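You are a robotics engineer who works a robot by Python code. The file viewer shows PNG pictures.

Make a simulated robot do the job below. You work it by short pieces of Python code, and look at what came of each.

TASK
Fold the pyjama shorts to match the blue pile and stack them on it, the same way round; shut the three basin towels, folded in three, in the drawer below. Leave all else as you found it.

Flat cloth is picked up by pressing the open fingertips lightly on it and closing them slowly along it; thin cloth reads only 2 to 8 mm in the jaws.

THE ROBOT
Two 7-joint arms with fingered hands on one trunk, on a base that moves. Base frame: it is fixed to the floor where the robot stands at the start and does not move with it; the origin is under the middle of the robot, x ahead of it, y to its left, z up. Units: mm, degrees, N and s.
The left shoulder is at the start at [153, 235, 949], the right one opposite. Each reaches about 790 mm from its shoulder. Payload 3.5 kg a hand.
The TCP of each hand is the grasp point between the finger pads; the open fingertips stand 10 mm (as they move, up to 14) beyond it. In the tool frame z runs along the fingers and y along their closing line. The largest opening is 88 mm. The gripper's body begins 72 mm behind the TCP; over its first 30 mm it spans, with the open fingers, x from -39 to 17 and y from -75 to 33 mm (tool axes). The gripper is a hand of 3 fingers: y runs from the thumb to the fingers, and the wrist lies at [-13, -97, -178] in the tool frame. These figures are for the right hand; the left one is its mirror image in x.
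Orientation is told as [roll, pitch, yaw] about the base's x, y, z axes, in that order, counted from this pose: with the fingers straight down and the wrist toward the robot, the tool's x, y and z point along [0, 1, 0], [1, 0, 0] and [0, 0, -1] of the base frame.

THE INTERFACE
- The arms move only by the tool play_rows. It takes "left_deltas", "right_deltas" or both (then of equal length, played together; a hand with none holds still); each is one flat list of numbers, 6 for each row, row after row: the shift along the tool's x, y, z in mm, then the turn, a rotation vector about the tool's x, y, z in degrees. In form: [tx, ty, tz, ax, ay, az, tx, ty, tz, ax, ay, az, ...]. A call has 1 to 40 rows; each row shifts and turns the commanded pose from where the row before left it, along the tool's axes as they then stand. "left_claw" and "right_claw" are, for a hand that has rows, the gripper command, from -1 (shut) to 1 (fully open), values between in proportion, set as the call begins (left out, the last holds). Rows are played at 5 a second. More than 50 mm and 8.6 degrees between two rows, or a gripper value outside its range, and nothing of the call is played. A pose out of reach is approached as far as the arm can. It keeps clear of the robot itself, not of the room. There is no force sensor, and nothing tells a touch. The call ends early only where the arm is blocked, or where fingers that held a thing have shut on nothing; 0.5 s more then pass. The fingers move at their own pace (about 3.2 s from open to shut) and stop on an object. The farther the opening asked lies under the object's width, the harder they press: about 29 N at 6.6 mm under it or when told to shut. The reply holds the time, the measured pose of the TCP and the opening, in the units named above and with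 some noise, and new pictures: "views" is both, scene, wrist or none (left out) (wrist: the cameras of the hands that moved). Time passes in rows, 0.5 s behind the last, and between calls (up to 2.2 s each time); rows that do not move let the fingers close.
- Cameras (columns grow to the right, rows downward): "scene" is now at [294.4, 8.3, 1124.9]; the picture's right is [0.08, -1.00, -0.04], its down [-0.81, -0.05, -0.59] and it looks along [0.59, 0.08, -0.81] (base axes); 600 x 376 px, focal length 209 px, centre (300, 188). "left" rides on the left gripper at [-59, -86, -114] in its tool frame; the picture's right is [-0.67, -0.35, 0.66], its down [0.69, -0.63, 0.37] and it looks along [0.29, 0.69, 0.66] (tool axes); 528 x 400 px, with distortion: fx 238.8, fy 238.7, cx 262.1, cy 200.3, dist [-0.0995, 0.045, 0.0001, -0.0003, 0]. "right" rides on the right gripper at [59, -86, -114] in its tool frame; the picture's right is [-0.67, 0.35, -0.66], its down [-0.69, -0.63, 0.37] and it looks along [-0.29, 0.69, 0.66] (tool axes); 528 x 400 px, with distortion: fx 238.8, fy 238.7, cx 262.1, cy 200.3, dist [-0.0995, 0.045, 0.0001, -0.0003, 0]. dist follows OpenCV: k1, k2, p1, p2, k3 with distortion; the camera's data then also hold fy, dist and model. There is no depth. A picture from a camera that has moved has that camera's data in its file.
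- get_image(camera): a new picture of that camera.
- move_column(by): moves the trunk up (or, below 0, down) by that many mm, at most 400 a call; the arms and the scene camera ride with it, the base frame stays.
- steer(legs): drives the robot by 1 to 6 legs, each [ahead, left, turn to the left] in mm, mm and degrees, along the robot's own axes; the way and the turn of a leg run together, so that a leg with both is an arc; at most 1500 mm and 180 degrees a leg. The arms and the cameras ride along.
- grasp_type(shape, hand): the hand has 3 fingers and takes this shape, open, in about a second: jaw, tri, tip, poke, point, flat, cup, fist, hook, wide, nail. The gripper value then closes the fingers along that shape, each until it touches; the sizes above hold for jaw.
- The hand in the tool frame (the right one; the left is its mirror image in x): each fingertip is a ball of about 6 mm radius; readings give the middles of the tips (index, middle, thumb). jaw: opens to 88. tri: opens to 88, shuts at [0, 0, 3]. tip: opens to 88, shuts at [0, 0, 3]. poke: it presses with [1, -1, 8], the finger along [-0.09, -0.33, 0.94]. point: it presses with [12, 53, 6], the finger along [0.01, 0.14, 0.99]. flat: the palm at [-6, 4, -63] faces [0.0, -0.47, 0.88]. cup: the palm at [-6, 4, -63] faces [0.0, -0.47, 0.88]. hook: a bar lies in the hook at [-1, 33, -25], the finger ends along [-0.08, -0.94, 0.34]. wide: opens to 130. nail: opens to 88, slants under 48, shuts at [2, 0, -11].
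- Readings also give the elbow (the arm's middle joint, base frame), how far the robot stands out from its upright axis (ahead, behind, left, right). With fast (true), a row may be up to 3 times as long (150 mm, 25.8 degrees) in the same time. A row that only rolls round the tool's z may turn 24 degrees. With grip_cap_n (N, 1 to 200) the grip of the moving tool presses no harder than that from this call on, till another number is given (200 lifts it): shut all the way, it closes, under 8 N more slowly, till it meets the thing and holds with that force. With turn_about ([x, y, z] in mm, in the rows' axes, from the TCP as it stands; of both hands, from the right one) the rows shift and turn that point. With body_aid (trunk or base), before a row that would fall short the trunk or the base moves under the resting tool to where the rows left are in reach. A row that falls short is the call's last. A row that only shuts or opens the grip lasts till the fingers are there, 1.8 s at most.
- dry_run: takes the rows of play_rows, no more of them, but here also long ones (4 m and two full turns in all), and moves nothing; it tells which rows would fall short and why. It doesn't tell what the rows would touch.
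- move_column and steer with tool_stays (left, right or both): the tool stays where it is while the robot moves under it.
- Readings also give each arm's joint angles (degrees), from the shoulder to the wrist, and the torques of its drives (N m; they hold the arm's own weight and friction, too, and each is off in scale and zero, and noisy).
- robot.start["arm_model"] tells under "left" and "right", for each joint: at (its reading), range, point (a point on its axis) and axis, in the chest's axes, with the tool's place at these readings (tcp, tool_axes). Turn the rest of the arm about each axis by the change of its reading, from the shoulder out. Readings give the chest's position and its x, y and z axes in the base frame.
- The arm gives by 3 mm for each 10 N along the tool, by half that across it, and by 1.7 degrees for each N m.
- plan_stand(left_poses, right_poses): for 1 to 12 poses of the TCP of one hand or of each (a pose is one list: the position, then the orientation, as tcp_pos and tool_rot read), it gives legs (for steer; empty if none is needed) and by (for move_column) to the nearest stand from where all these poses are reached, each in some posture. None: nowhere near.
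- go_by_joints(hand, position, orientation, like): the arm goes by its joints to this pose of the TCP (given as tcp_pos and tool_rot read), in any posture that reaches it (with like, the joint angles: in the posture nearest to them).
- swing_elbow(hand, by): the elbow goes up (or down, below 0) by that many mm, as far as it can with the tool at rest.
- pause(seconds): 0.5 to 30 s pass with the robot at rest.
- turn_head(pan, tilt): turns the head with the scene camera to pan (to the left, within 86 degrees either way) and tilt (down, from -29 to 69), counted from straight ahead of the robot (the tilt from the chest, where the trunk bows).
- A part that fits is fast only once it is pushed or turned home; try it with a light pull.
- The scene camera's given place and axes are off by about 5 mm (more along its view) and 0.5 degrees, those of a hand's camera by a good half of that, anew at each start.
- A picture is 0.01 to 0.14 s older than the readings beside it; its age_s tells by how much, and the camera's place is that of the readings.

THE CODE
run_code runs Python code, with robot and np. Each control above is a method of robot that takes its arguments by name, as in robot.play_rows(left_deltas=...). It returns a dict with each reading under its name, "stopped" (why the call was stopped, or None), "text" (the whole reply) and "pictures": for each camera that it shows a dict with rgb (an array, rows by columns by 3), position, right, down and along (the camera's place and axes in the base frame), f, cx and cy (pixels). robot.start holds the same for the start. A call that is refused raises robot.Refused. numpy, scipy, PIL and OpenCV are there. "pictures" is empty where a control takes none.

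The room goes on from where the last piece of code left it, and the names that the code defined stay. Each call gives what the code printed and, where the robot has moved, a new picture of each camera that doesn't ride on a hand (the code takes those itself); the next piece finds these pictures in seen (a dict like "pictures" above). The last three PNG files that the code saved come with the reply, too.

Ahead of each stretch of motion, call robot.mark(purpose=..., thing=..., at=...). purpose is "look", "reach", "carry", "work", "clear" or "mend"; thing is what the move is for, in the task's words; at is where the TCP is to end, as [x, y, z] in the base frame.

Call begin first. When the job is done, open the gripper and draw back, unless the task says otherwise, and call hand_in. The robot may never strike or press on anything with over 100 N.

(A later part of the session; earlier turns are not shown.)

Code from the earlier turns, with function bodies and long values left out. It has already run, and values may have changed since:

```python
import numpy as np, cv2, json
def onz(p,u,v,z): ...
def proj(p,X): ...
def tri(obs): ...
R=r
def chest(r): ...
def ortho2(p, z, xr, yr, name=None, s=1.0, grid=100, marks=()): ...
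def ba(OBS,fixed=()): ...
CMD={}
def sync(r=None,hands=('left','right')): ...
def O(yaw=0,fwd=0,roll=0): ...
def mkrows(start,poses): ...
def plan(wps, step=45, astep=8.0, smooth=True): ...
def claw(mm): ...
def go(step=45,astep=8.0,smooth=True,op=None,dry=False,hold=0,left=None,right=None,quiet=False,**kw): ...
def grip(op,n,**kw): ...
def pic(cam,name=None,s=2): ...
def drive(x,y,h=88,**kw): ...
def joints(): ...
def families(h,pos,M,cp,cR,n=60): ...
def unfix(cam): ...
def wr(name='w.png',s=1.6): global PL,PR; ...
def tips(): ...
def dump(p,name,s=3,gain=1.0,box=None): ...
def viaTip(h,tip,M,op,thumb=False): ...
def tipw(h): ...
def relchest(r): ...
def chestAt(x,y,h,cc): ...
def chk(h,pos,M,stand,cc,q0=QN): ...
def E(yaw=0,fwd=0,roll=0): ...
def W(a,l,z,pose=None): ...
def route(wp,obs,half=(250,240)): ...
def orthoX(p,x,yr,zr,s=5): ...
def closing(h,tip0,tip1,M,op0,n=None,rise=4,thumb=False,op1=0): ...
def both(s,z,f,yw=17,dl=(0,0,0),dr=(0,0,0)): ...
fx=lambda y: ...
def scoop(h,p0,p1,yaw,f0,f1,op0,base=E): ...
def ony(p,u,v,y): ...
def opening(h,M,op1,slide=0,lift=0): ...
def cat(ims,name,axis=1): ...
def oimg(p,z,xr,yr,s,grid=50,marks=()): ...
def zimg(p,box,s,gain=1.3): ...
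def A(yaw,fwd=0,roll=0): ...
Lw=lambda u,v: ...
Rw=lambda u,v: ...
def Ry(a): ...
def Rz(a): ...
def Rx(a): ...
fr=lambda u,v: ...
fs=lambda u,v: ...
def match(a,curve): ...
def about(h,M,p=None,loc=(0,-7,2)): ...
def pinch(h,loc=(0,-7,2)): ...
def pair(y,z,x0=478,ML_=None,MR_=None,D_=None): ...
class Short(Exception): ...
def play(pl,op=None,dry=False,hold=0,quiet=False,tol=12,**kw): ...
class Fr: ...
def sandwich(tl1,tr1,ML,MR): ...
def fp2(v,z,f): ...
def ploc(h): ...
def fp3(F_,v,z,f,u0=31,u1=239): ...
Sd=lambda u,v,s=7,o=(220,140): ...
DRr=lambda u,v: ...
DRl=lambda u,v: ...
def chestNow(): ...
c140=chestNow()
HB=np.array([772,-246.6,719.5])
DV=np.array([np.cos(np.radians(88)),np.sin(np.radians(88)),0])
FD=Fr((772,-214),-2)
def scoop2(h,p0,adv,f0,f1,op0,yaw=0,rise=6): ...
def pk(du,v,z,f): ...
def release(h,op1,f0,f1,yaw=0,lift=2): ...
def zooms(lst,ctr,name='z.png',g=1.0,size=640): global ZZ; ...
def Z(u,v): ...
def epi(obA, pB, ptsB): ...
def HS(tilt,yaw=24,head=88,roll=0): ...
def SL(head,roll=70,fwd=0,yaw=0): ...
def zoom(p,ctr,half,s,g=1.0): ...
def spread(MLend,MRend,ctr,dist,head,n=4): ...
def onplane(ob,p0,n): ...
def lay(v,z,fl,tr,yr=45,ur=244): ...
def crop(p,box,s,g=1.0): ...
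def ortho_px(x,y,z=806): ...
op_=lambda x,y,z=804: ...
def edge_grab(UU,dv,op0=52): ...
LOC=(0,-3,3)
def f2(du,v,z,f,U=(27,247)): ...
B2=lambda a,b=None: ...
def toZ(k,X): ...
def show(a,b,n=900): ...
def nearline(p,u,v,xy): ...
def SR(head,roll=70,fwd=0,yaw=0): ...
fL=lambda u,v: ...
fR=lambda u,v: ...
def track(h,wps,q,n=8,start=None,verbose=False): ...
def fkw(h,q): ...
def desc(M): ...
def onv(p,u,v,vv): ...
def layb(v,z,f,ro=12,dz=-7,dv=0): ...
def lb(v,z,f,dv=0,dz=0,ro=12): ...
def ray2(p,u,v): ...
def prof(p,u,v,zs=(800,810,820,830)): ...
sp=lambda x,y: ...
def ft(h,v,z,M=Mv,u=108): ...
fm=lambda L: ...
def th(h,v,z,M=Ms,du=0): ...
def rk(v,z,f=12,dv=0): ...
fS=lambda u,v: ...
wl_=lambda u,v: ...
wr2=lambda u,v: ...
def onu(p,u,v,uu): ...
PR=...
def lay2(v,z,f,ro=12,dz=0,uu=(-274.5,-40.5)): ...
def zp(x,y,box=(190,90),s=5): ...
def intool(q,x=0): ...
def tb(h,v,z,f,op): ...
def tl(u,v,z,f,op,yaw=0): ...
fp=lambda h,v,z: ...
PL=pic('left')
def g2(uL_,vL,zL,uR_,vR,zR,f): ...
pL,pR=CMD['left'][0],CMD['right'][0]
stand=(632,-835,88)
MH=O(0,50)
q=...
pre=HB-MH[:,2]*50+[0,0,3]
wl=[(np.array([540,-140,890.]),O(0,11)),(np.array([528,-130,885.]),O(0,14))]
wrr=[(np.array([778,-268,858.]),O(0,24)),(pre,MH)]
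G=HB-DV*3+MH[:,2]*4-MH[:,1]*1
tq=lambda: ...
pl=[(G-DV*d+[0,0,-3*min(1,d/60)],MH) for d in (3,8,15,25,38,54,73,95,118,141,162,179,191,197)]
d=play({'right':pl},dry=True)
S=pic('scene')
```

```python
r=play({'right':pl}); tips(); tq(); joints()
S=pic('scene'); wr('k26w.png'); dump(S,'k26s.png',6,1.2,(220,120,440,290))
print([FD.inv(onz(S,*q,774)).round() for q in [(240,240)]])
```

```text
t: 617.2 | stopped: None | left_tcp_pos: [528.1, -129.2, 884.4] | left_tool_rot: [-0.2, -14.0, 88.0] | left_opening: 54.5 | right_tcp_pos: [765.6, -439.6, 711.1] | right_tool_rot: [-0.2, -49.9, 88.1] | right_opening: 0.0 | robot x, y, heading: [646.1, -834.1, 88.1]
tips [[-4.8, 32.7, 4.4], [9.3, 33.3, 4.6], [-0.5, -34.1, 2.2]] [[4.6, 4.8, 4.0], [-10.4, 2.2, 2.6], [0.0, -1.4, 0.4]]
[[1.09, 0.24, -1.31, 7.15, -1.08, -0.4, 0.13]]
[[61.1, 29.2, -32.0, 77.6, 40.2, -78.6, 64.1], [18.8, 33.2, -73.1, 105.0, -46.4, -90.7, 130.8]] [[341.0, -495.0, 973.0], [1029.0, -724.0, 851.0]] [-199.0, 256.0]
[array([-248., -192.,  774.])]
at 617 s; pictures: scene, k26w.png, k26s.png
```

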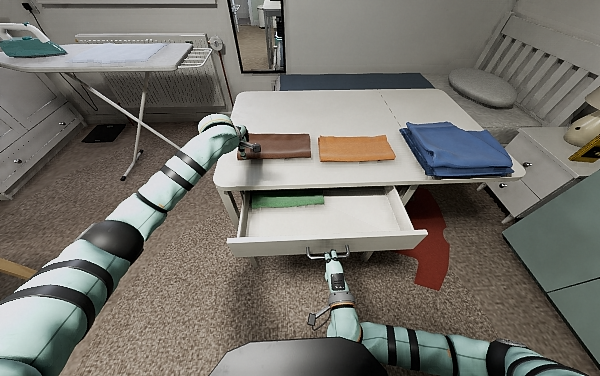

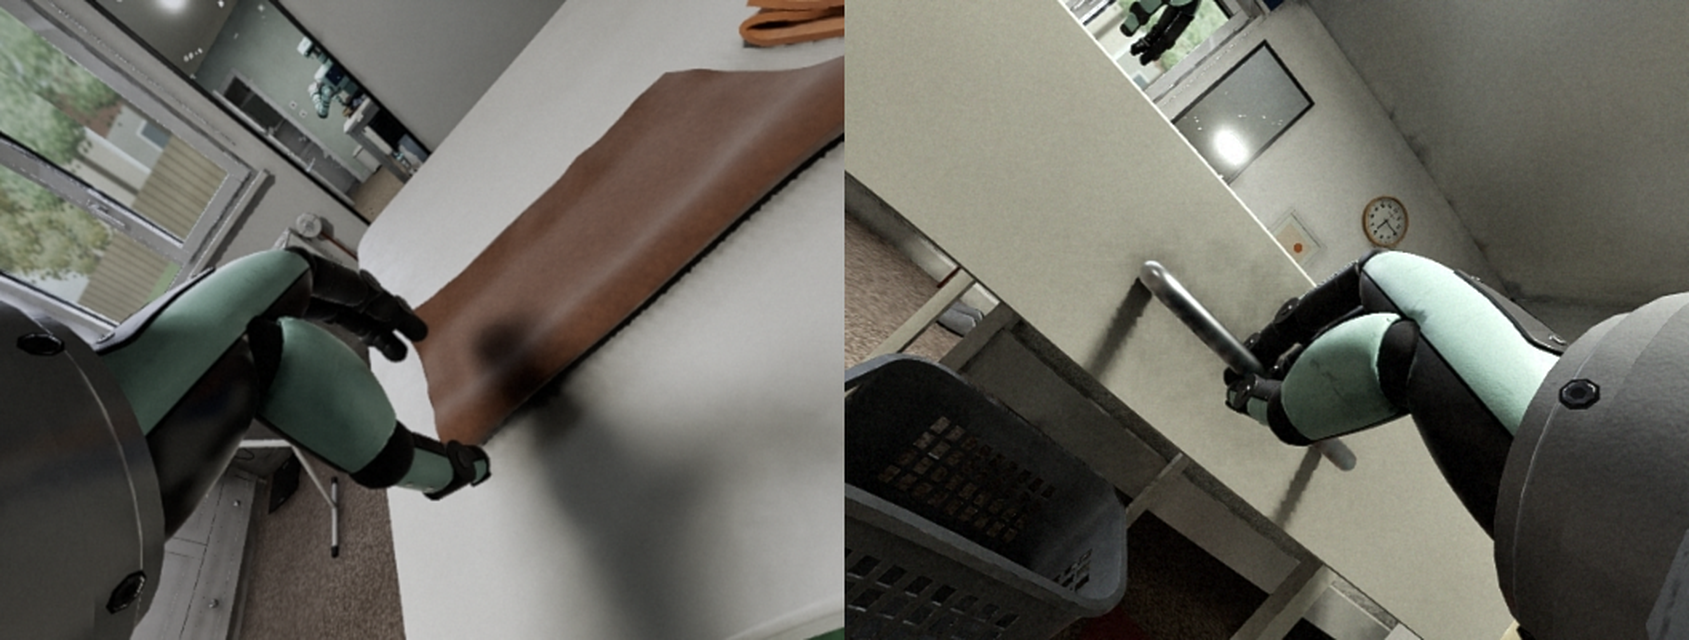

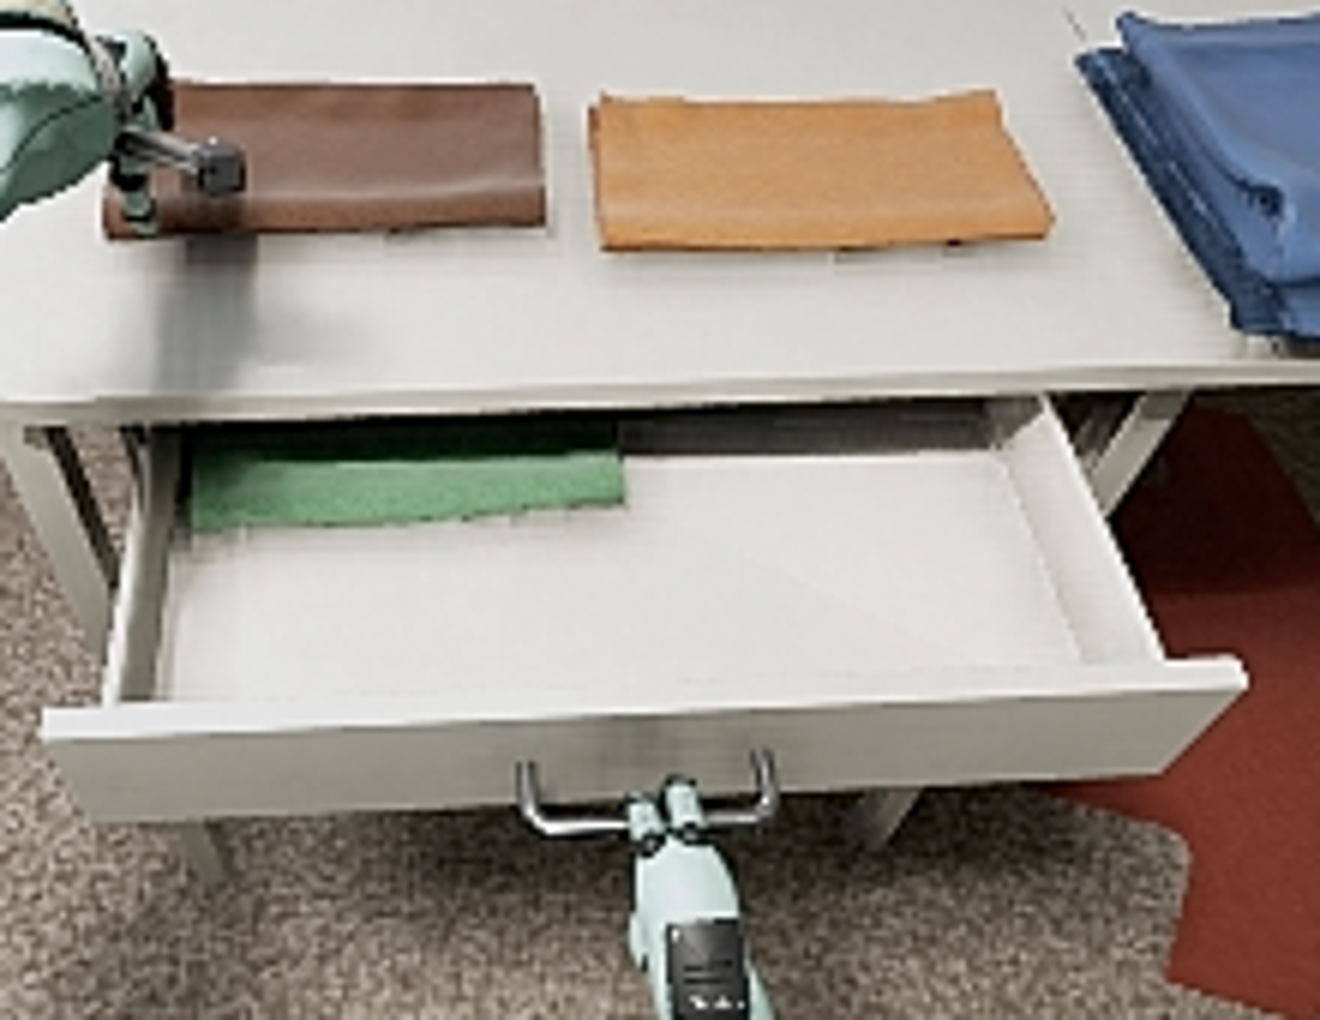

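```python
z6=lambda x,y:(220+(x+.5)/6-.5,120+(y+.5)/6-.5)
print('front top inner',[FD.inv(onz(S,*z6(*q),774)).round() for q in [(45,708),(640,683),(1238,657)]],'outer',[FD.inv(onz(S,*z6(*q),774)).round() for q in [(43,742),(1247,682)]])
print('green near',[FD.inv(onz(S,*z6(*q),690)).round() for q in [(193,532),(400,523),(626,503)]])
print('floor edges',[FD.inv(onz(S,*z6(*q),685)).round() for q in [(172,540),(160,690),(1003,460),(1080,660)]])
print('side tops',[FD.inv(onz(S,*z6(*q),765)).round() for q in [(113,700),(150,440),(1160,655),(1040,400)]])
Lw=lambda u,v:(PL,u/1.6,v/1.6)
for z in (803,808,814): print(z,[FD.inv(onz(*Lw(*q),z)).round() for q in [(490,435),(600,345),(700,258),(835,140)]])
print('brown',[FD.inv(onz(S,*z6(*q),803)).round() for q in [(107,240),(545,228)]],[FD.inv(onz(S,*z6(*q),824)).round() for q in [(180,82),(535,84)]])
print('orange',[FD.inv(onz(S,*z6(*q),803)).round() for q in [(603,252),(830,250),(1050,238)]],[FD.inv(onz(S,*z6(*q),824)).round() for q in [(592,105),(605,93),(800,102),(997,91)]])
print(CMD['right'][0])
```

```text
front top inner [array([-285., -182.,  774.]), array([  -3., -183.,  774.]), array([ 291., -183.,  774.])] outer [array([-284., -200.,  774.]), array([ 290., -197.,  774.])]
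green near [array([-245.,  -27.,  690.]), array([-120.,  -26.,  690.]), array([ 19., -18., 690.])]
floor edges [array([-258.,  -29.,  685.]), array([-254., -129.,  685.]), array([265.,   8., 685.]), array([ 264., -135.,  685.])]
side tops [array([-257., -175.,  765.]), array([-257.,  -15.,  765.]), array([ 259., -176.,  765.]), array([255.,  -9., 765.])]
803 [array([-269.,  108.,  803.]), array([-187.,  107.,  803.]), array([-122.,  107.,  803.]), array([-50., 110., 803.])]
808 [array([-267.,  104.,  808.]), array([-187.,  102.,  808.]), array([-124.,  103.,  808.]), array([-54., 106., 808.])]
814 [array([-264.,   98.,  814.]), array([-187.,   98.,  814.]), array([-126.,   98.,  814.]), array([-59., 101., 814.])]
brown [array([-290.,  110.,  803.]), array([-26., 109., 803.])] [array([-256.,  237.,  824.]), array([-23., 225., 824.])]
orange [array([  7.,  86., 803.]), array([144.,  82., 803.]), array([280.,  86., 803.])] [array([ 12., 201., 824.]), array([ 21., 214., 824.]), array([147., 199., 824.]), array([279., 205., 824.])]
[ 765.1  -444.06  713.16]
at 617 s; pictures: none, as the robot has not moved
```

```python
p0=CMD['right'][0]+[0,1,-1]
rel=[(p0,O(0,50)),(p0+[0,-1,1],O(0,50)),(p0+[0,-2,1],O(0,50)),(p0+[0,-5,4],O(0,49)),(p0+[0,-8,7],O(0,48)),(p0+[0,-10,10],O(0,47)),(p0+[0,-12,16],O(0,46)),(p0+[0,-14,32],O(0,45)),(p0+[0,-15,60],O(0,43)),(p0+[0,-10,95],O(0,40)),(p0+[-3,15,125],O(0,36)),(p0+[-9,58,140],O(0,32)),(p0+[-17,105,147],O(0,28)),(p0+[-25,152,149],O(0,24)),(p0+[-33,199,149],O(0,21)),(p0+[-40,245,146],O(0,18))]
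T0={'left':FD(-252,86,807.3),'right':FD(-65,87,806.5)}
preT={h:viaTip(h,T0[h]+[0,-10,24],O(0,14),56,True) for h in T0}
rel+=[((rel[-1][0]+preT['right'][0])/2+[0,0,4],O(0,16)),preT['right']]
print(np.linalg.norm(np.diff([a[0] for a in rel],axis=0),axis=1).round())
pl0,Ml=CMD['left']; n=len(rel)
lf=[(pl0+(preT['left'][0]-pl0)*max(0,(k-(n-6))/5)**1.0,O(0,14)) for k in range(n)]
d=play({'left':lf,'right':rel},dry=True); print(d['text'][:200])
```

```text
[ 1.  1.  4.  4.  4.  6. 16. 28. 35. 39. 46. 48. 48. 48. 47. 49. 50.]
DRY 18 every row is in reach
left fingertips at the last pose, as now bent (base frame): [[530.0, -63.0, 846.0], [516.0, -62.0, 846.0], [523.0, -129.0, 832.0]]
right fingertips at the last pose, as now bent (base frame): [[706.0, -97.0, 840.0], [721.0, -100.0, 839.0], [711.0, -103.0, 841.0]]
every row is in reach
left fingertips at the last pose, as now bent (base frame): [[530.0, -63.0, 846.0], [516.0, -62.0, 846.0], [523.0, -129.0, 832.0]]
right fingertips at the last pose, as now bent
at 617 s; pictures: scene
```

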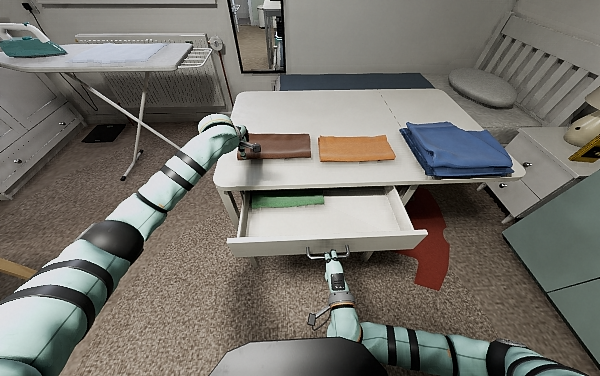

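```python
a,b=rel[15][0],preT['right'][0]
rel=rel[:16]+[(a+(b-a)*.45+[0,0,4],O(0,16.5)),(a+(b-a)*.8+[0,0,3],O(0,15)),preT['right']]; n=len(rel)
lf=[(pl0+(preT['left'][0]-pl0)*max(0,(k-(n-6))/5)**1.0,O(0,14)) for k in range(n)]
robot.mark(purpose='reach',thing='brown basin towel',at=[float(x) for x in (T0['right']+[0,33,10]).round()])
r=play({'left':lf,'right':rel},op=B2(56)); joints(); print([FD.inv(t) for h in T0 for t in tipw(h)])
S=pic('scene'); wr('k27w.png')
Rw=lambda u,v:(PR,u/1.6-528,v/1.6); Lw=lambda u,v:(PL,u/1.6,v/1.6)
print('front',[FD.inv(onz(S,*z6(*q),774)).round() for q in [(45,708)]]); dump(S,'k27s.png',6,1.2,(220,120,440,290))
```

```text
t: 622.1 | stopped: None | left_tcp_pos: [523.5, -96.3, 842.2] | left_tool_rot: [-0.2, -14.1, 88.0] | left_opening: 54.5 | right_tcp_pos: [711.3, -102.2, 840.4] | right_tool_rot: [0.1, -14.2, 87.8] | right_opening: 53.6 | robot x, y, heading: [646.1, -834.2, 88.1]
[[64.1, 26.0, -35.0, 61.7, 35.7, -63.8, 57.9], [74.0, 12.7, -43.3, 47.4, 30.2, -63.1, 68.6]] [[362.0, -486.0, 979.0], [874.0, -487.0, 1003.0]] [-199.0, 256.0]
[array([-247.6,  141.7,  845.9]), array([-261.7,  142.4,  845.8]), array([-251.9,   76.5,  831.8]), array([-69.1, 143.6, 845.7]), array([-56. , 143.4, 845.9]), array([-63.9,  76.4, 829.4])]
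front [array([-286., -182.,  774.])]
at 622 s; pictures: scene, k27w.png, k27s.png
```

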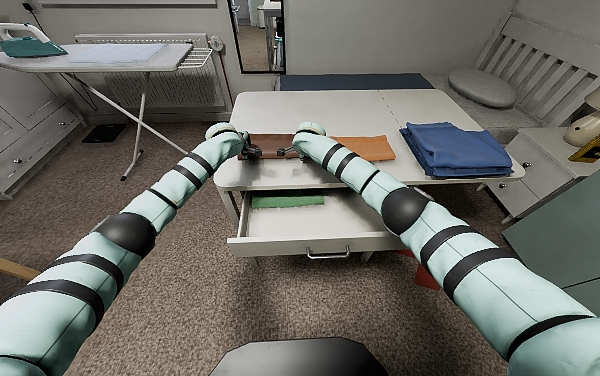

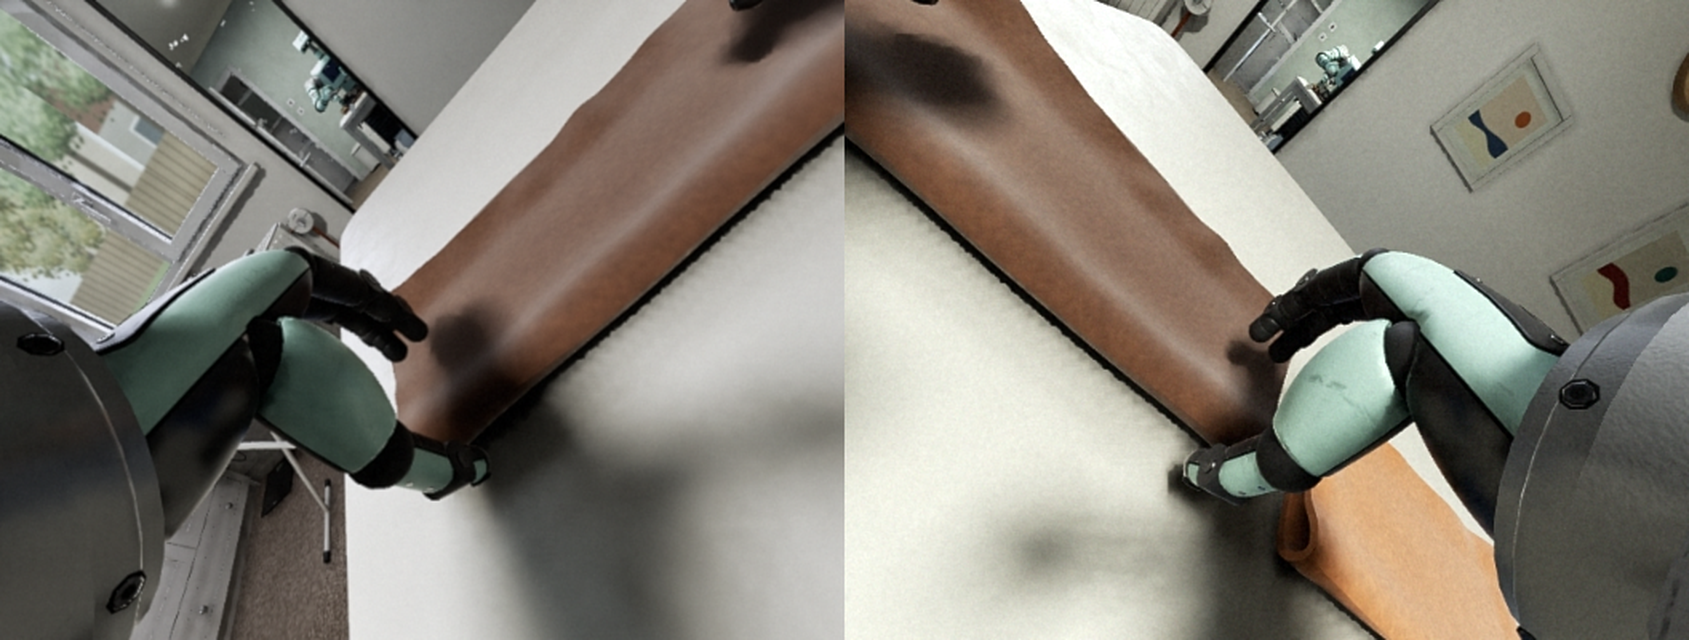

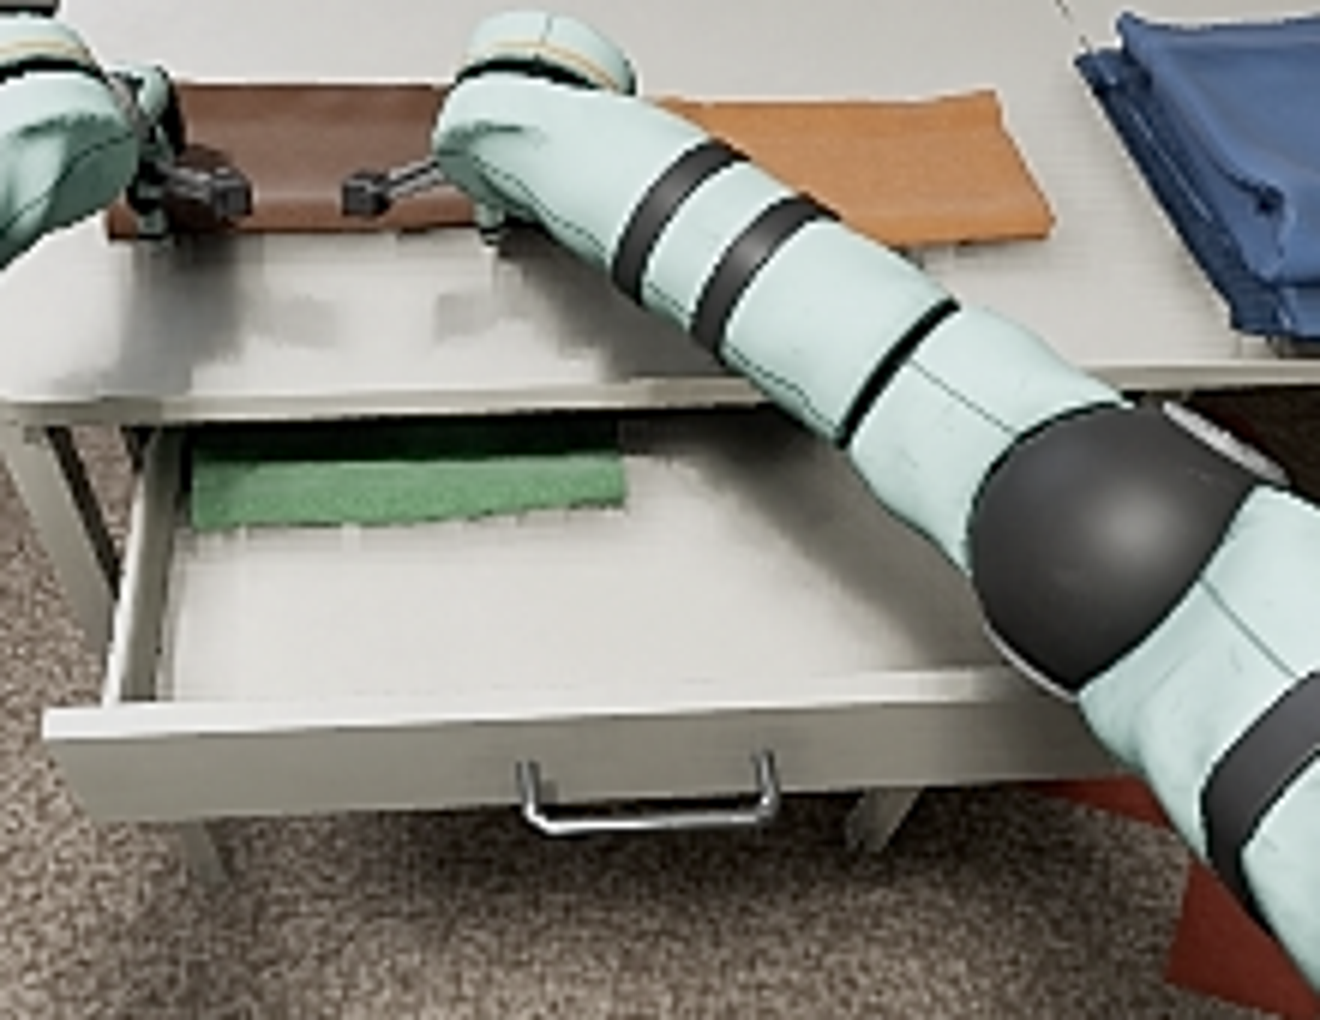

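```python
T0={'left':FD(-252,86,806.3),'right':FD(-65,87,807.0)}
w={h:[viaTip(h,T0[h],O(0,13),55,True)] for h in T0}
r=go(left=w['left'],right=w['right'],step=9); print([FD.inv(t) for h in T0 for t in tipw(h)])
r=play({h:scoop2(h,T0[h],43,13,34,55) for h in T0},op=B2(0),hold=1); tips()
print([FD.inv(t) for h in T0 for t in tipw(h)]); S=pic('scene'); wr('k28w.png'); dump(S,'k28s.png',8,1.2,(220,110,380,210))
```

```text
t: 623.4 | stopped: None | left_tcp_pos: [523.2, -86.8, 817.4] | left_tool_rot: [-0.2, -12.8, 88.0] | left_opening: 54.5 | right_tcp_pos: [712.0, -92.9, 817.1] | right_tool_rot: [0.1, -13.0, 87.8] | right_opening: 53.6 | robot x, y, heading: [646.1, -834.2, 88.1]
[array([-248.2,  151.3,  820.4]), array([-262.4,  151.9,  820.3]), array([-252.5,   85.6,  807.7]), array([-68.7, 153. , 821.7]), array([-55.7, 153. , 821.9]), array([-63.5,  85.5, 806.8])]
t: 626.3 | stopped: None | left_tcp_pos: [524.9, -72.3, 819.0] | left_tool_rot: [-0.1, -34.0, 88.0] | left_opening: 0.0 | right_tcp_pos: [711.3, -78.4, 819.1] | right_tool_rot: [0.2, -33.9, 87.8] | right_opening: 0.0 | robot x, y, heading: [646.1, -834.1, 88.1]
tips [[-6.2, 2.3, 3.5], [10.2, 2.1, 3.3], [0.2, -10.2, 3.3]] [[5.9, 2.7, 4.2], [-10.4, 2.8, 5.1], [-0.4, -12.0, 3.9]]
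[array([-245.7,  136.8,  817.4]), array([-262.1,  136.5,  817.4]), array([-252.1,  126.4,  810.6]), array([-71.3, 138. , 817.1]), array([-55. , 138.6, 816.4]), array([-65. , 125.6, 809.2])]
at 626 s; pictures: scene, k28w.png, k28s.png
```

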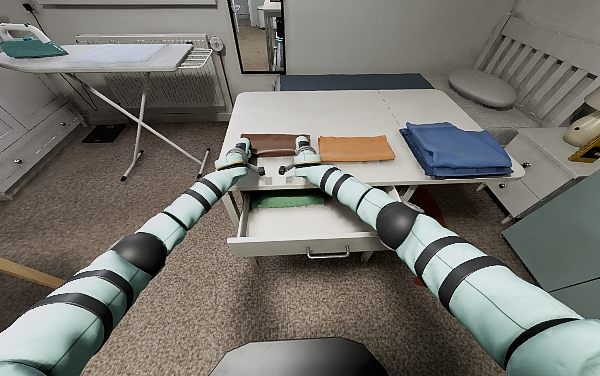

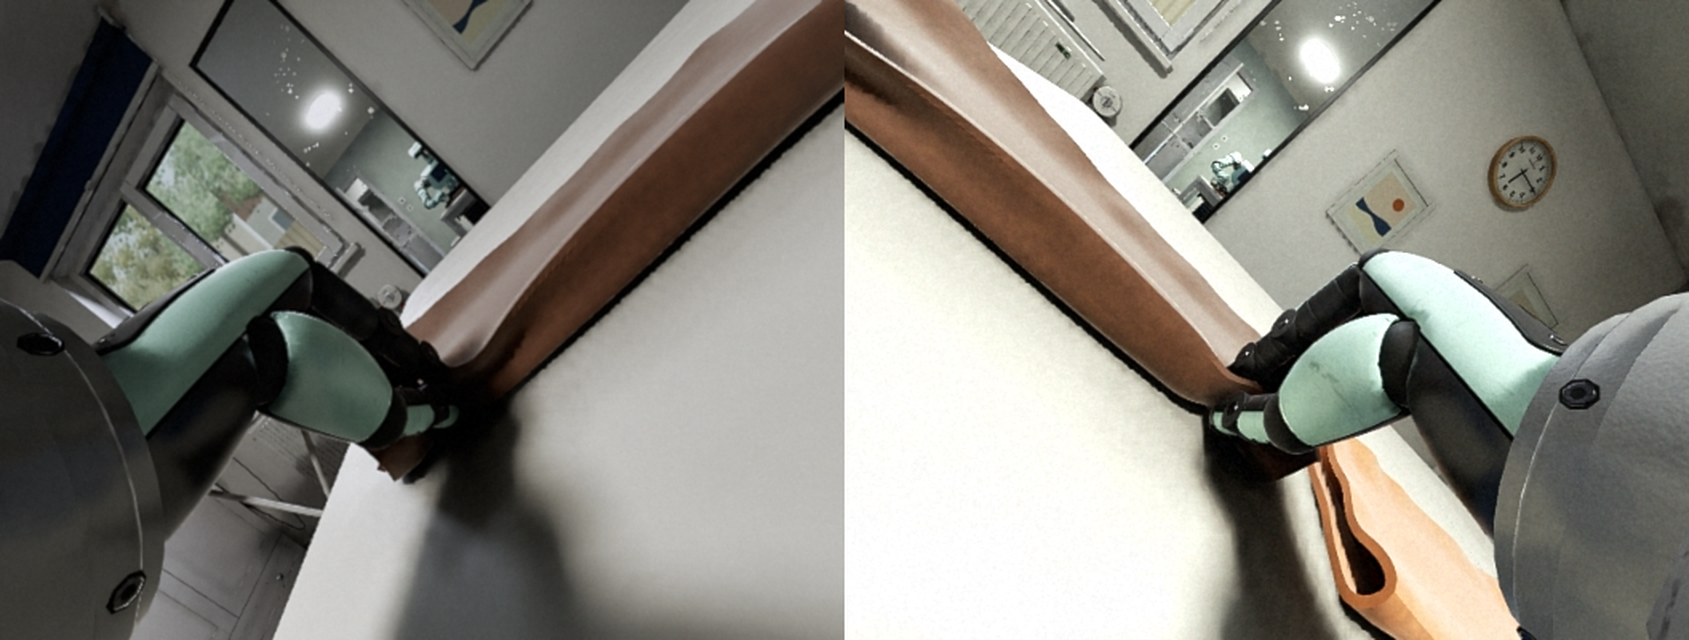

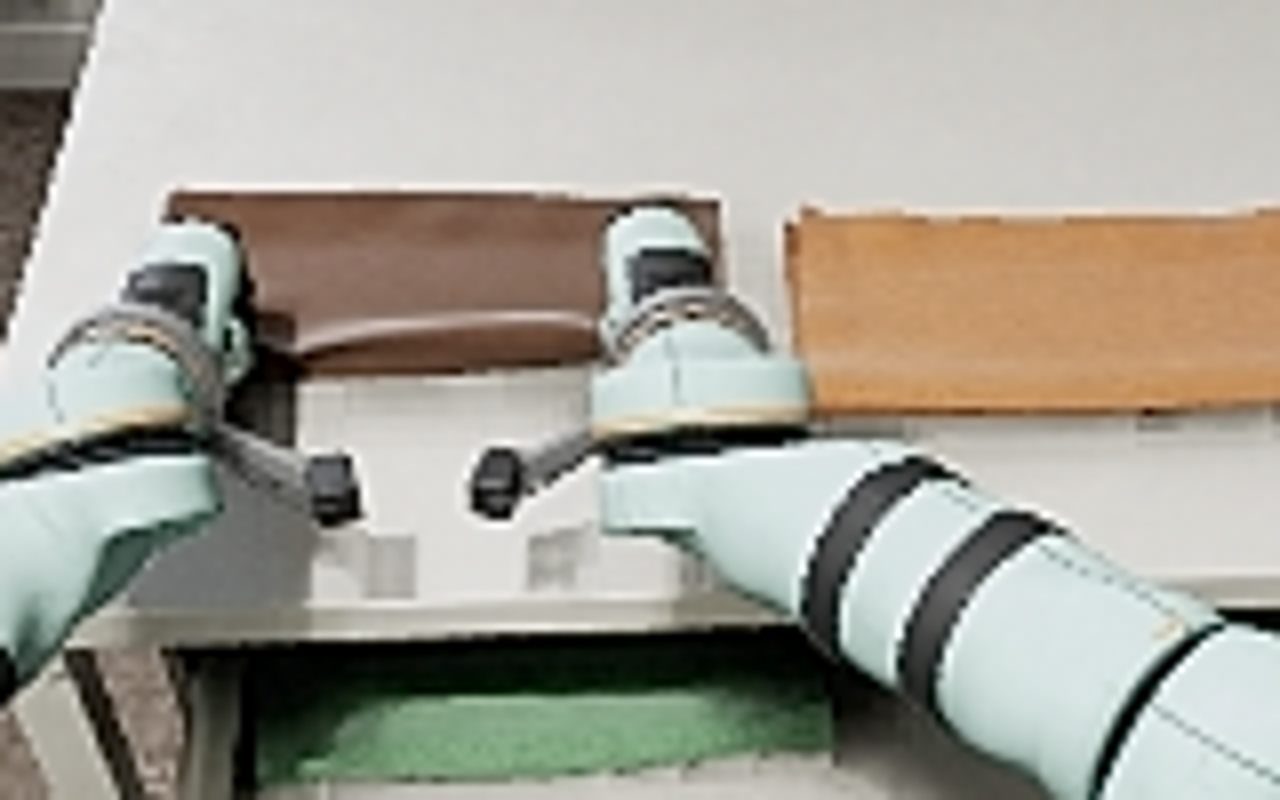

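```python
uL=FD.inv(pinch('left',LOC)); uR=FD.inv(pinch('right',LOC)); print(uL,uR)
w=[pk(5,118,832,36),pk(25,60,839,38),pk(39,0,832,38),pk(50,-45,816,36),pk(52,-70,801,33)]
d=go(left=[a for a,b in w],right=[b for a,b in w],step=[14,24,24,20,14],dry=True)
if 'every row' in d['text']:
    robot.mark(purpose='carry',thing='brown basin towel',at=[float(x) for x in FD(uL[0]+44,-140,712).round()])
    r=go(left=[a for a,b in w],right=[b for a,b in w],step=[14,24,24,20,14]); tips(); joints()
    S=pic('scene'); wr('k29w.png'); dump(S,'k29s.png',7,1.2,(215,140,395,280)); ortho2(S,812,(400,1100),(-450,50),'k29o.png',1.8,50)
```

```text
[-252.   132.5  813.4] [-65.  133.5 814.1]
DRY 12 every row is in reach
left fingertips at the last pose, as now bent (base frame): [[576.0, -273.0, 804.0], [560.0, -272.0, 803.0], [569.0, -283.0, 797.0]]
right fingertips at the last pose, as now bent (base frame): [[751.0, -278.0, 804.0], [767.0, -279.0, 804.0], [756.0, -291.0, 796.0]]
t: 629.7 | stopped: None | left_tcp_pos: [569.6, -276.5, 805.9] | left_tool_rot: [0.0, -33.1, 88.0] | left_opening: 0.0 | right_tcp_pos: [756.9, -283.2, 805.7] | right_tool_rot: [-0.3, -33.1, 88.4] | right_opening: 0.0 | robot x, y, heading: [646.1, -834.2, 88.1]
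tips [[-6.2, 1.3, 3.2], [9.7, 1.1, 5.2], [0.2, -10.2, 3.3]] [[5.8, 3.7, 3.9], [-9.5, 3.3, 5.1], [0.1, -9.8, 2.9]]
[[27.0, 20.3, -36.1, 107.6, -8.0, -71.6, 76.2], [36.1, 28.9, -48.3, 107.2, -2.3, -79.9, 92.5]] [[339.0, -642.0, 845.0], [1001.0, -623.0, 878.0]] [-199.0, 256.0]
at 630 s; pictures: scene, k29w.png, k29s.png, k29o.png
```

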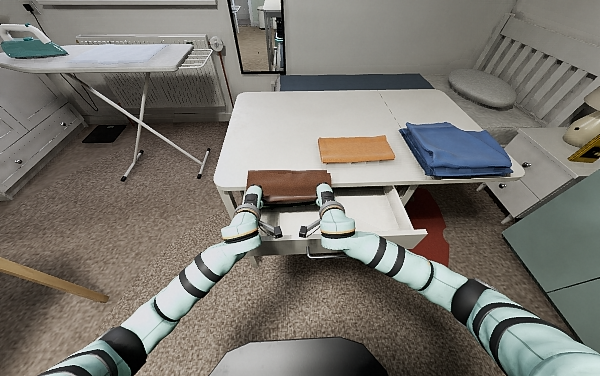

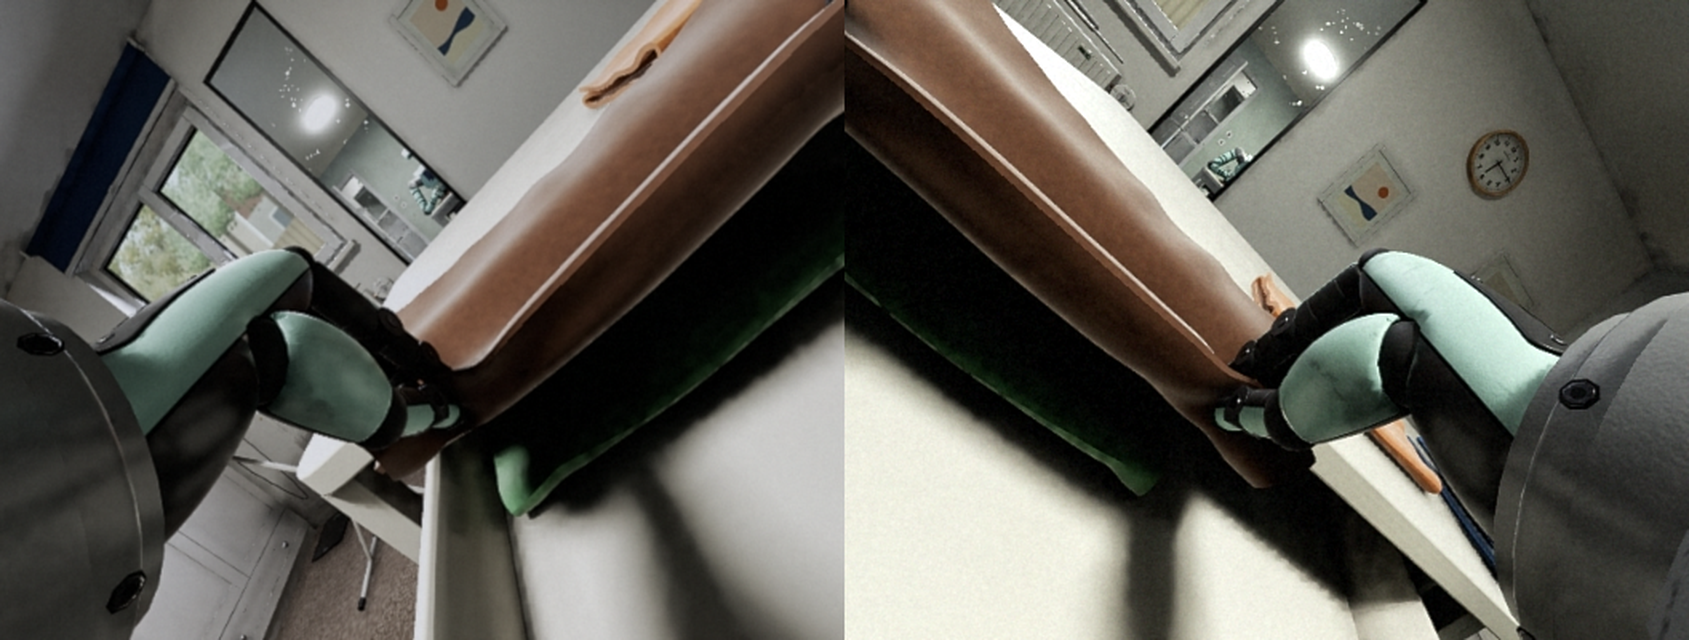

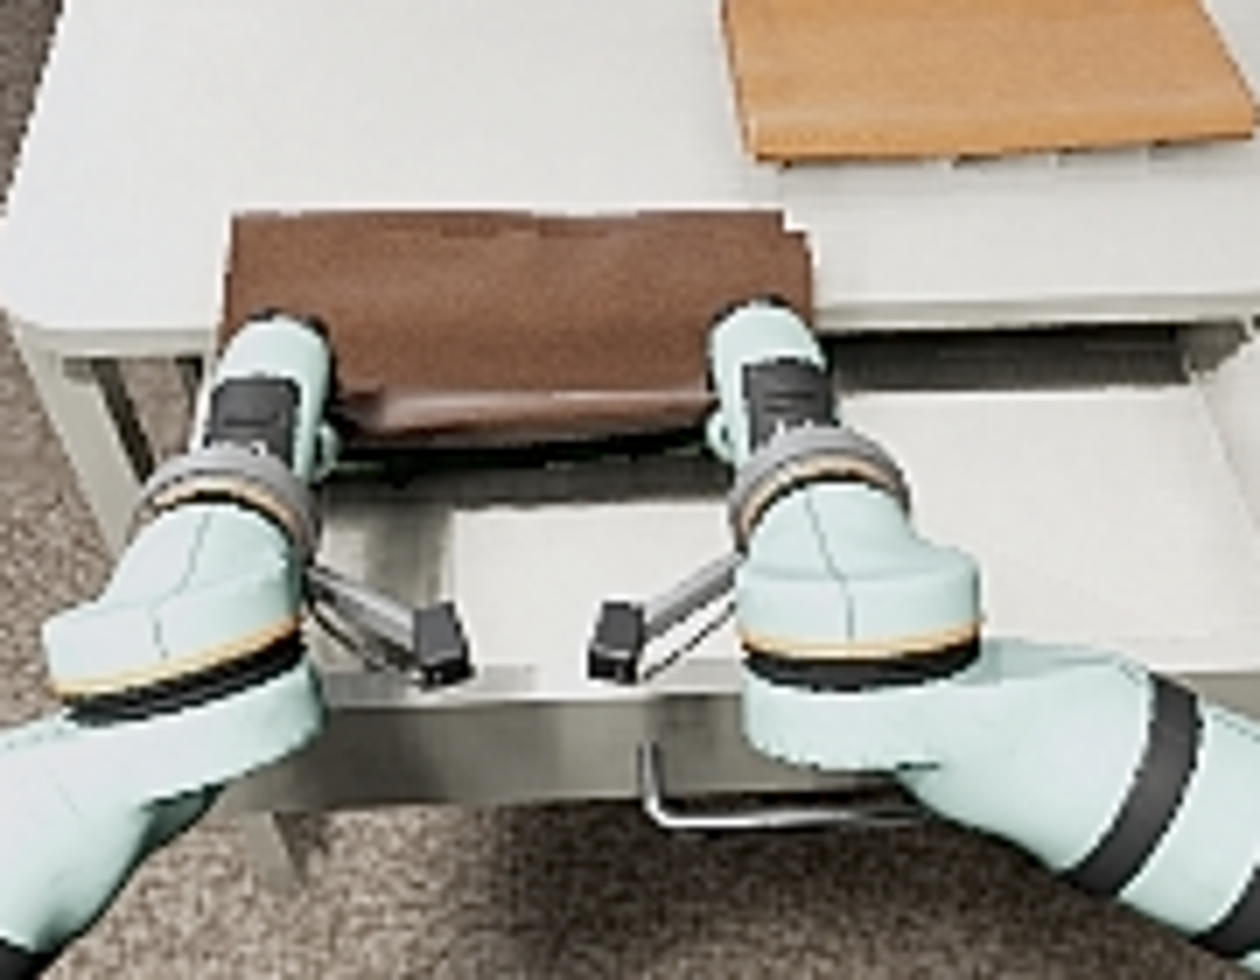

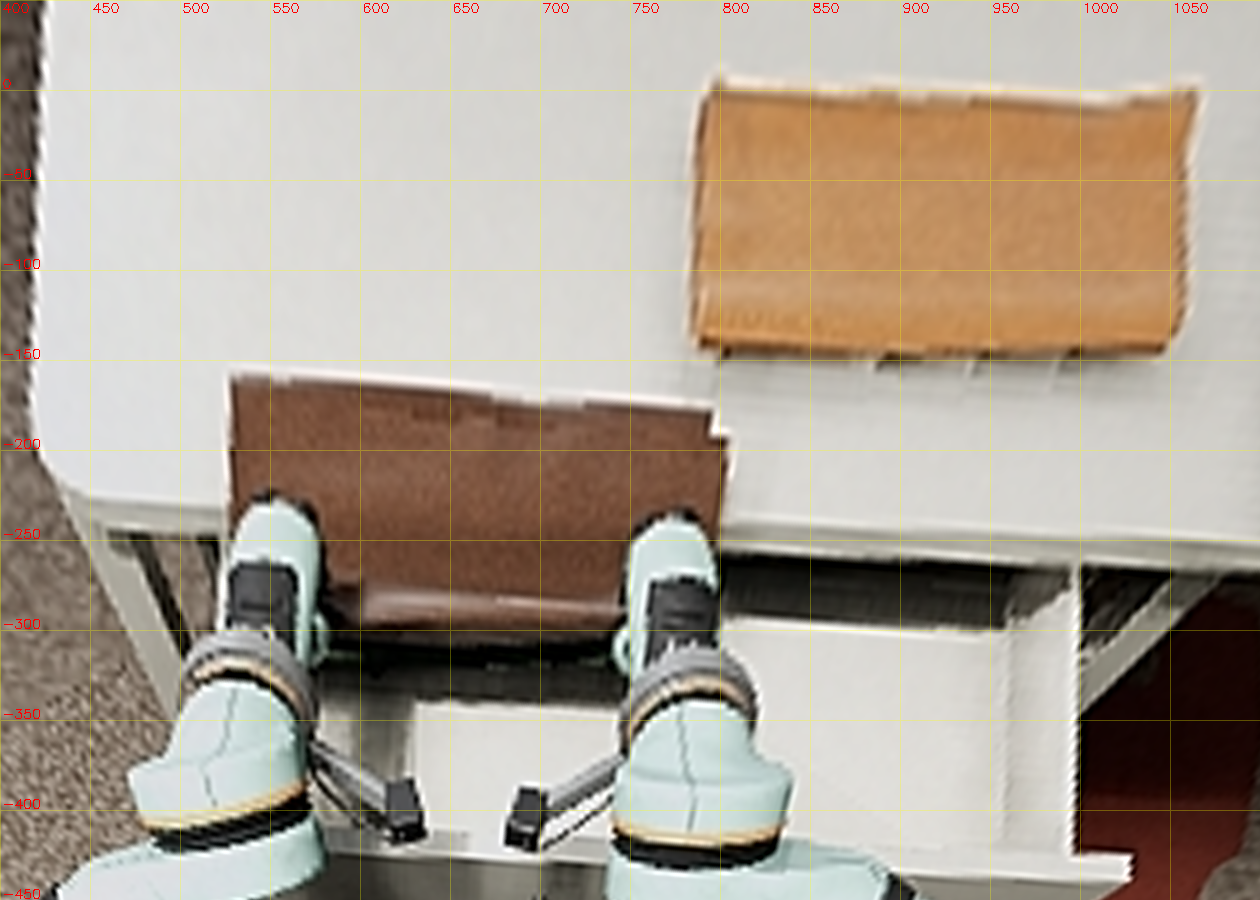

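```python
w=[pk(49,-98,775,28),pk(47,-114,753,19),pk(46,-126,734,9)]
d=go(left=[a for a,b in w],right=[b for a,b in w],step=[16,13,11],astep=5,dry=True)
if 'every row' in d['text']:
    r=go(left=[a for a,b in w],right=[b for a,b in w],step=[16,13,11],astep=5); tips(); joints()
    S=pic('scene'); wr('k30w.png'); dump(S,'k30s.png',9,1.3,(220,170,370,270))
```

```text
DRY 7 every row is in reach
left fingertips at the last pose, as now bent (base frame): [[568.0, -328.0, 735.0], [552.0, -328.0, 733.0], [562.0, -339.0, 733.0]]
right fingertips at the last pose, as now bent (base frame): [[743.0, -332.0, 734.0], [758.0, -334.0, 733.0], [748.0, -346.0, 733.0]]
t: 632.1 | stopped: None | left_tcp_pos: [562.1, -329.9, 737.3] | left_tool_rot: [-0.1, -8.9, 87.9] | left_opening: 0.0 | right_tcp_pos: [748.6, -337.2, 737.9] | right_tool_rot: [0.0, -9.3, 87.9] | right_opening: 0.0 | robot x, y, heading: [646.1, -834.2, 88.1]
tips [[-6.2, 1.3, 3.2], [8.9, 0.9, 4.2], [0.2, -10.2, 3.3]] [[4.9, 3.4, 4.2], [-8.8, 1.4, 3.7], [0.0, -10.7, 4.4]]
[[24.3, 17.5, -32.1, 107.1, 17.4, -88.0, 69.5], [32.8, 24.2, -44.3, 105.9, 21.6, -91.6, 85.3]] [[349.0, -656.1, 837.0], [982.0, -638.0, 862.0]] [-199.0, 256.0]
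at 632 s; pictures: scene, k30w.png, k30s.png
```

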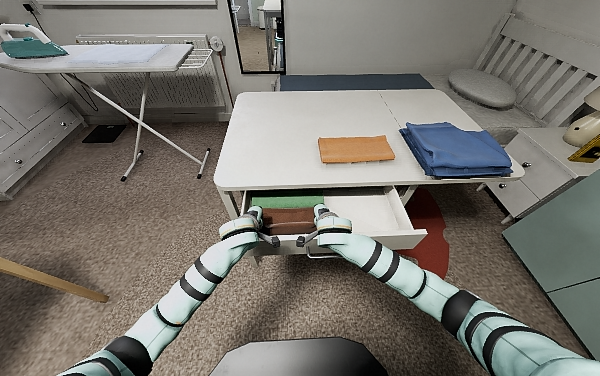

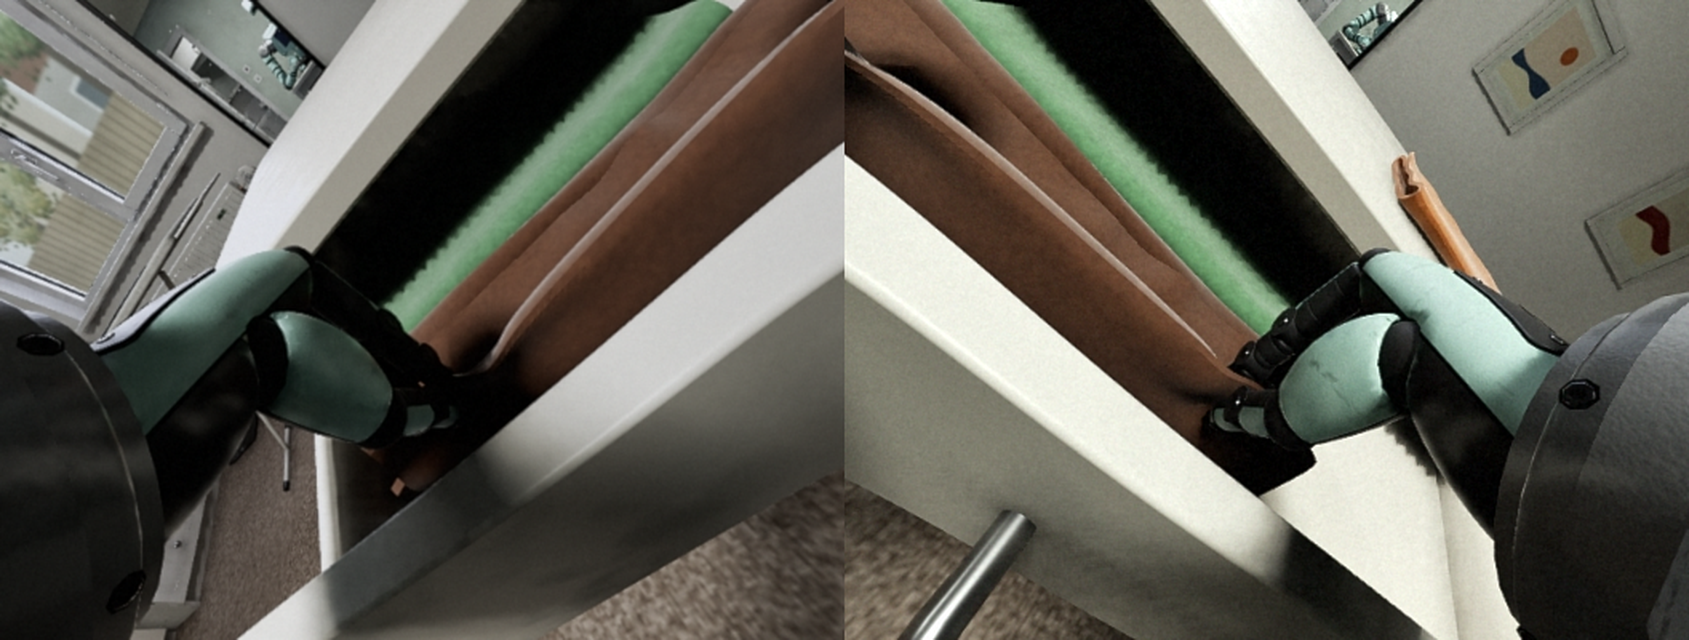

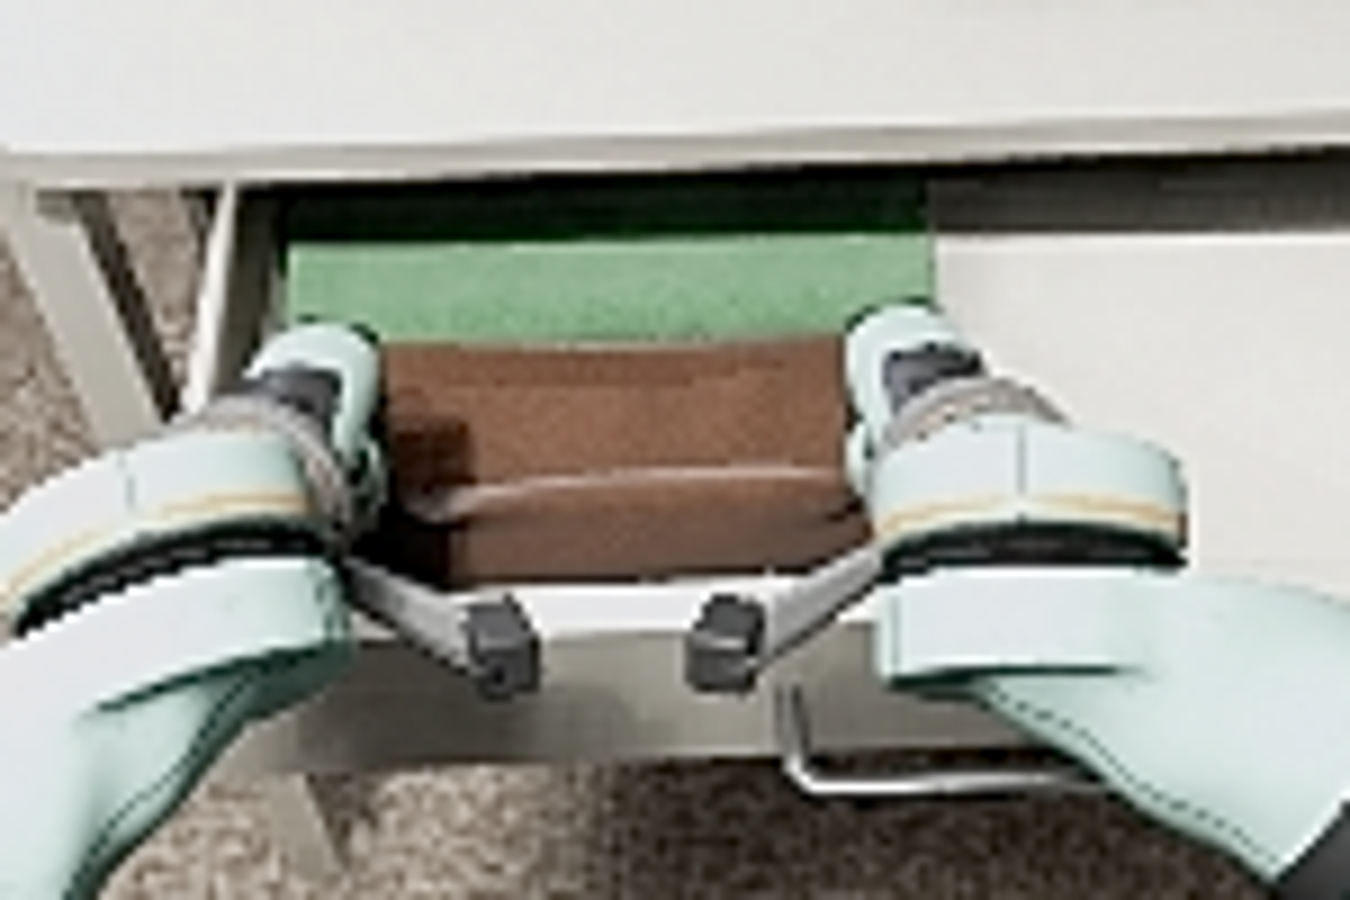

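```python
z9=lambda x,y:(220+(x+.5)/9-.5,170+(y+.5)/9-.5)
for z in (702,708,714): print(z,[FD.inv(onz(S,*z9(*q),z)).round() for q in [(400,345),(620,348),(830,336),(620,388)]])
print(FD.inv(tri([(S,*z9(620,470)),Lw(640,185)])[0]))
w=[pk(46,-137,722,0),pk(46,-144,711,-8)]
d=go(left=[a for a,b in w],right=[b for a,b in w],step=8,astep=4.5,dry=True)
if 'every row' in d['text']:
    r=go(left=[a for a,b in w],right=[b for a,b in w],step=8,astep=4.5); tips(); joints()
    S=pic('scene'); wr('k31w.png'); dump(S,'k31s.png',9,1.3,(220,170,370,270))
```

```text
702 [array([-199.,  -36.,  702.]), array([-112.,  -42.,  702.]), array([-29., -40., 702.]), array([-113.,  -61.,  702.])]
708 [array([-198.,  -40.,  708.]), array([-112.,  -46.,  708.]), array([-29., -44., 708.]), array([-112.,  -65.,  708.])]
714 [array([-197.,  -45.,  714.]), array([-112.,  -50.,  714.]), array([-30., -48., 714.]), array([-112.,  -68.,  714.])]
[-108.7 -133.   754.2]
DRY 4 every row is in reach
left fingertips at the last pose, as now bent (base frame): [[567.0, -347.0, 710.0], [552.0, -346.0, 709.0], [561.0, -357.0, 712.0]]
right fingertips at the last pose, as now bent (base frame): [[743.0, -352.0, 709.0], [757.0, -353.0, 710.0], [748.0, -366.0, 711.0]]
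t: 633.2 | stopped: None | left_tcp_pos: [561.3, -346.0, 714.7] | left_tool_rot: [0.0, 8.1, 87.9] | left_opening: 0.0 | right_tcp_pos: [747.8, -354.2, 714.5] | right_tool_rot: [0.1, 7.8, 87.9] | right_opening: 0.0 | robot x, y, heading: [646.1, -834.2, 88.1]
tips [[-6.2, 1.3, 3.2], [8.9, 0.9, 4.2], [0.2, -10.2, 3.3]] [[6.1, 1.6, 4.4], [-8.8, 1.4, 3.7], [0.0, -10.7, 4.4]]
[[27.3, 11.8, -25.4, 100.6, 34.2, -103.4, 66.7], [35.2, 20.8, -39.2, 99.6, 41.4, -102.1, 82.0]] [[379.0, -642.0, 837.0], [965.0, -624.0, 863.0]] [-199.0, 256.0]
at 633 s; pictures: scene, k31w.png, k31s.png
```

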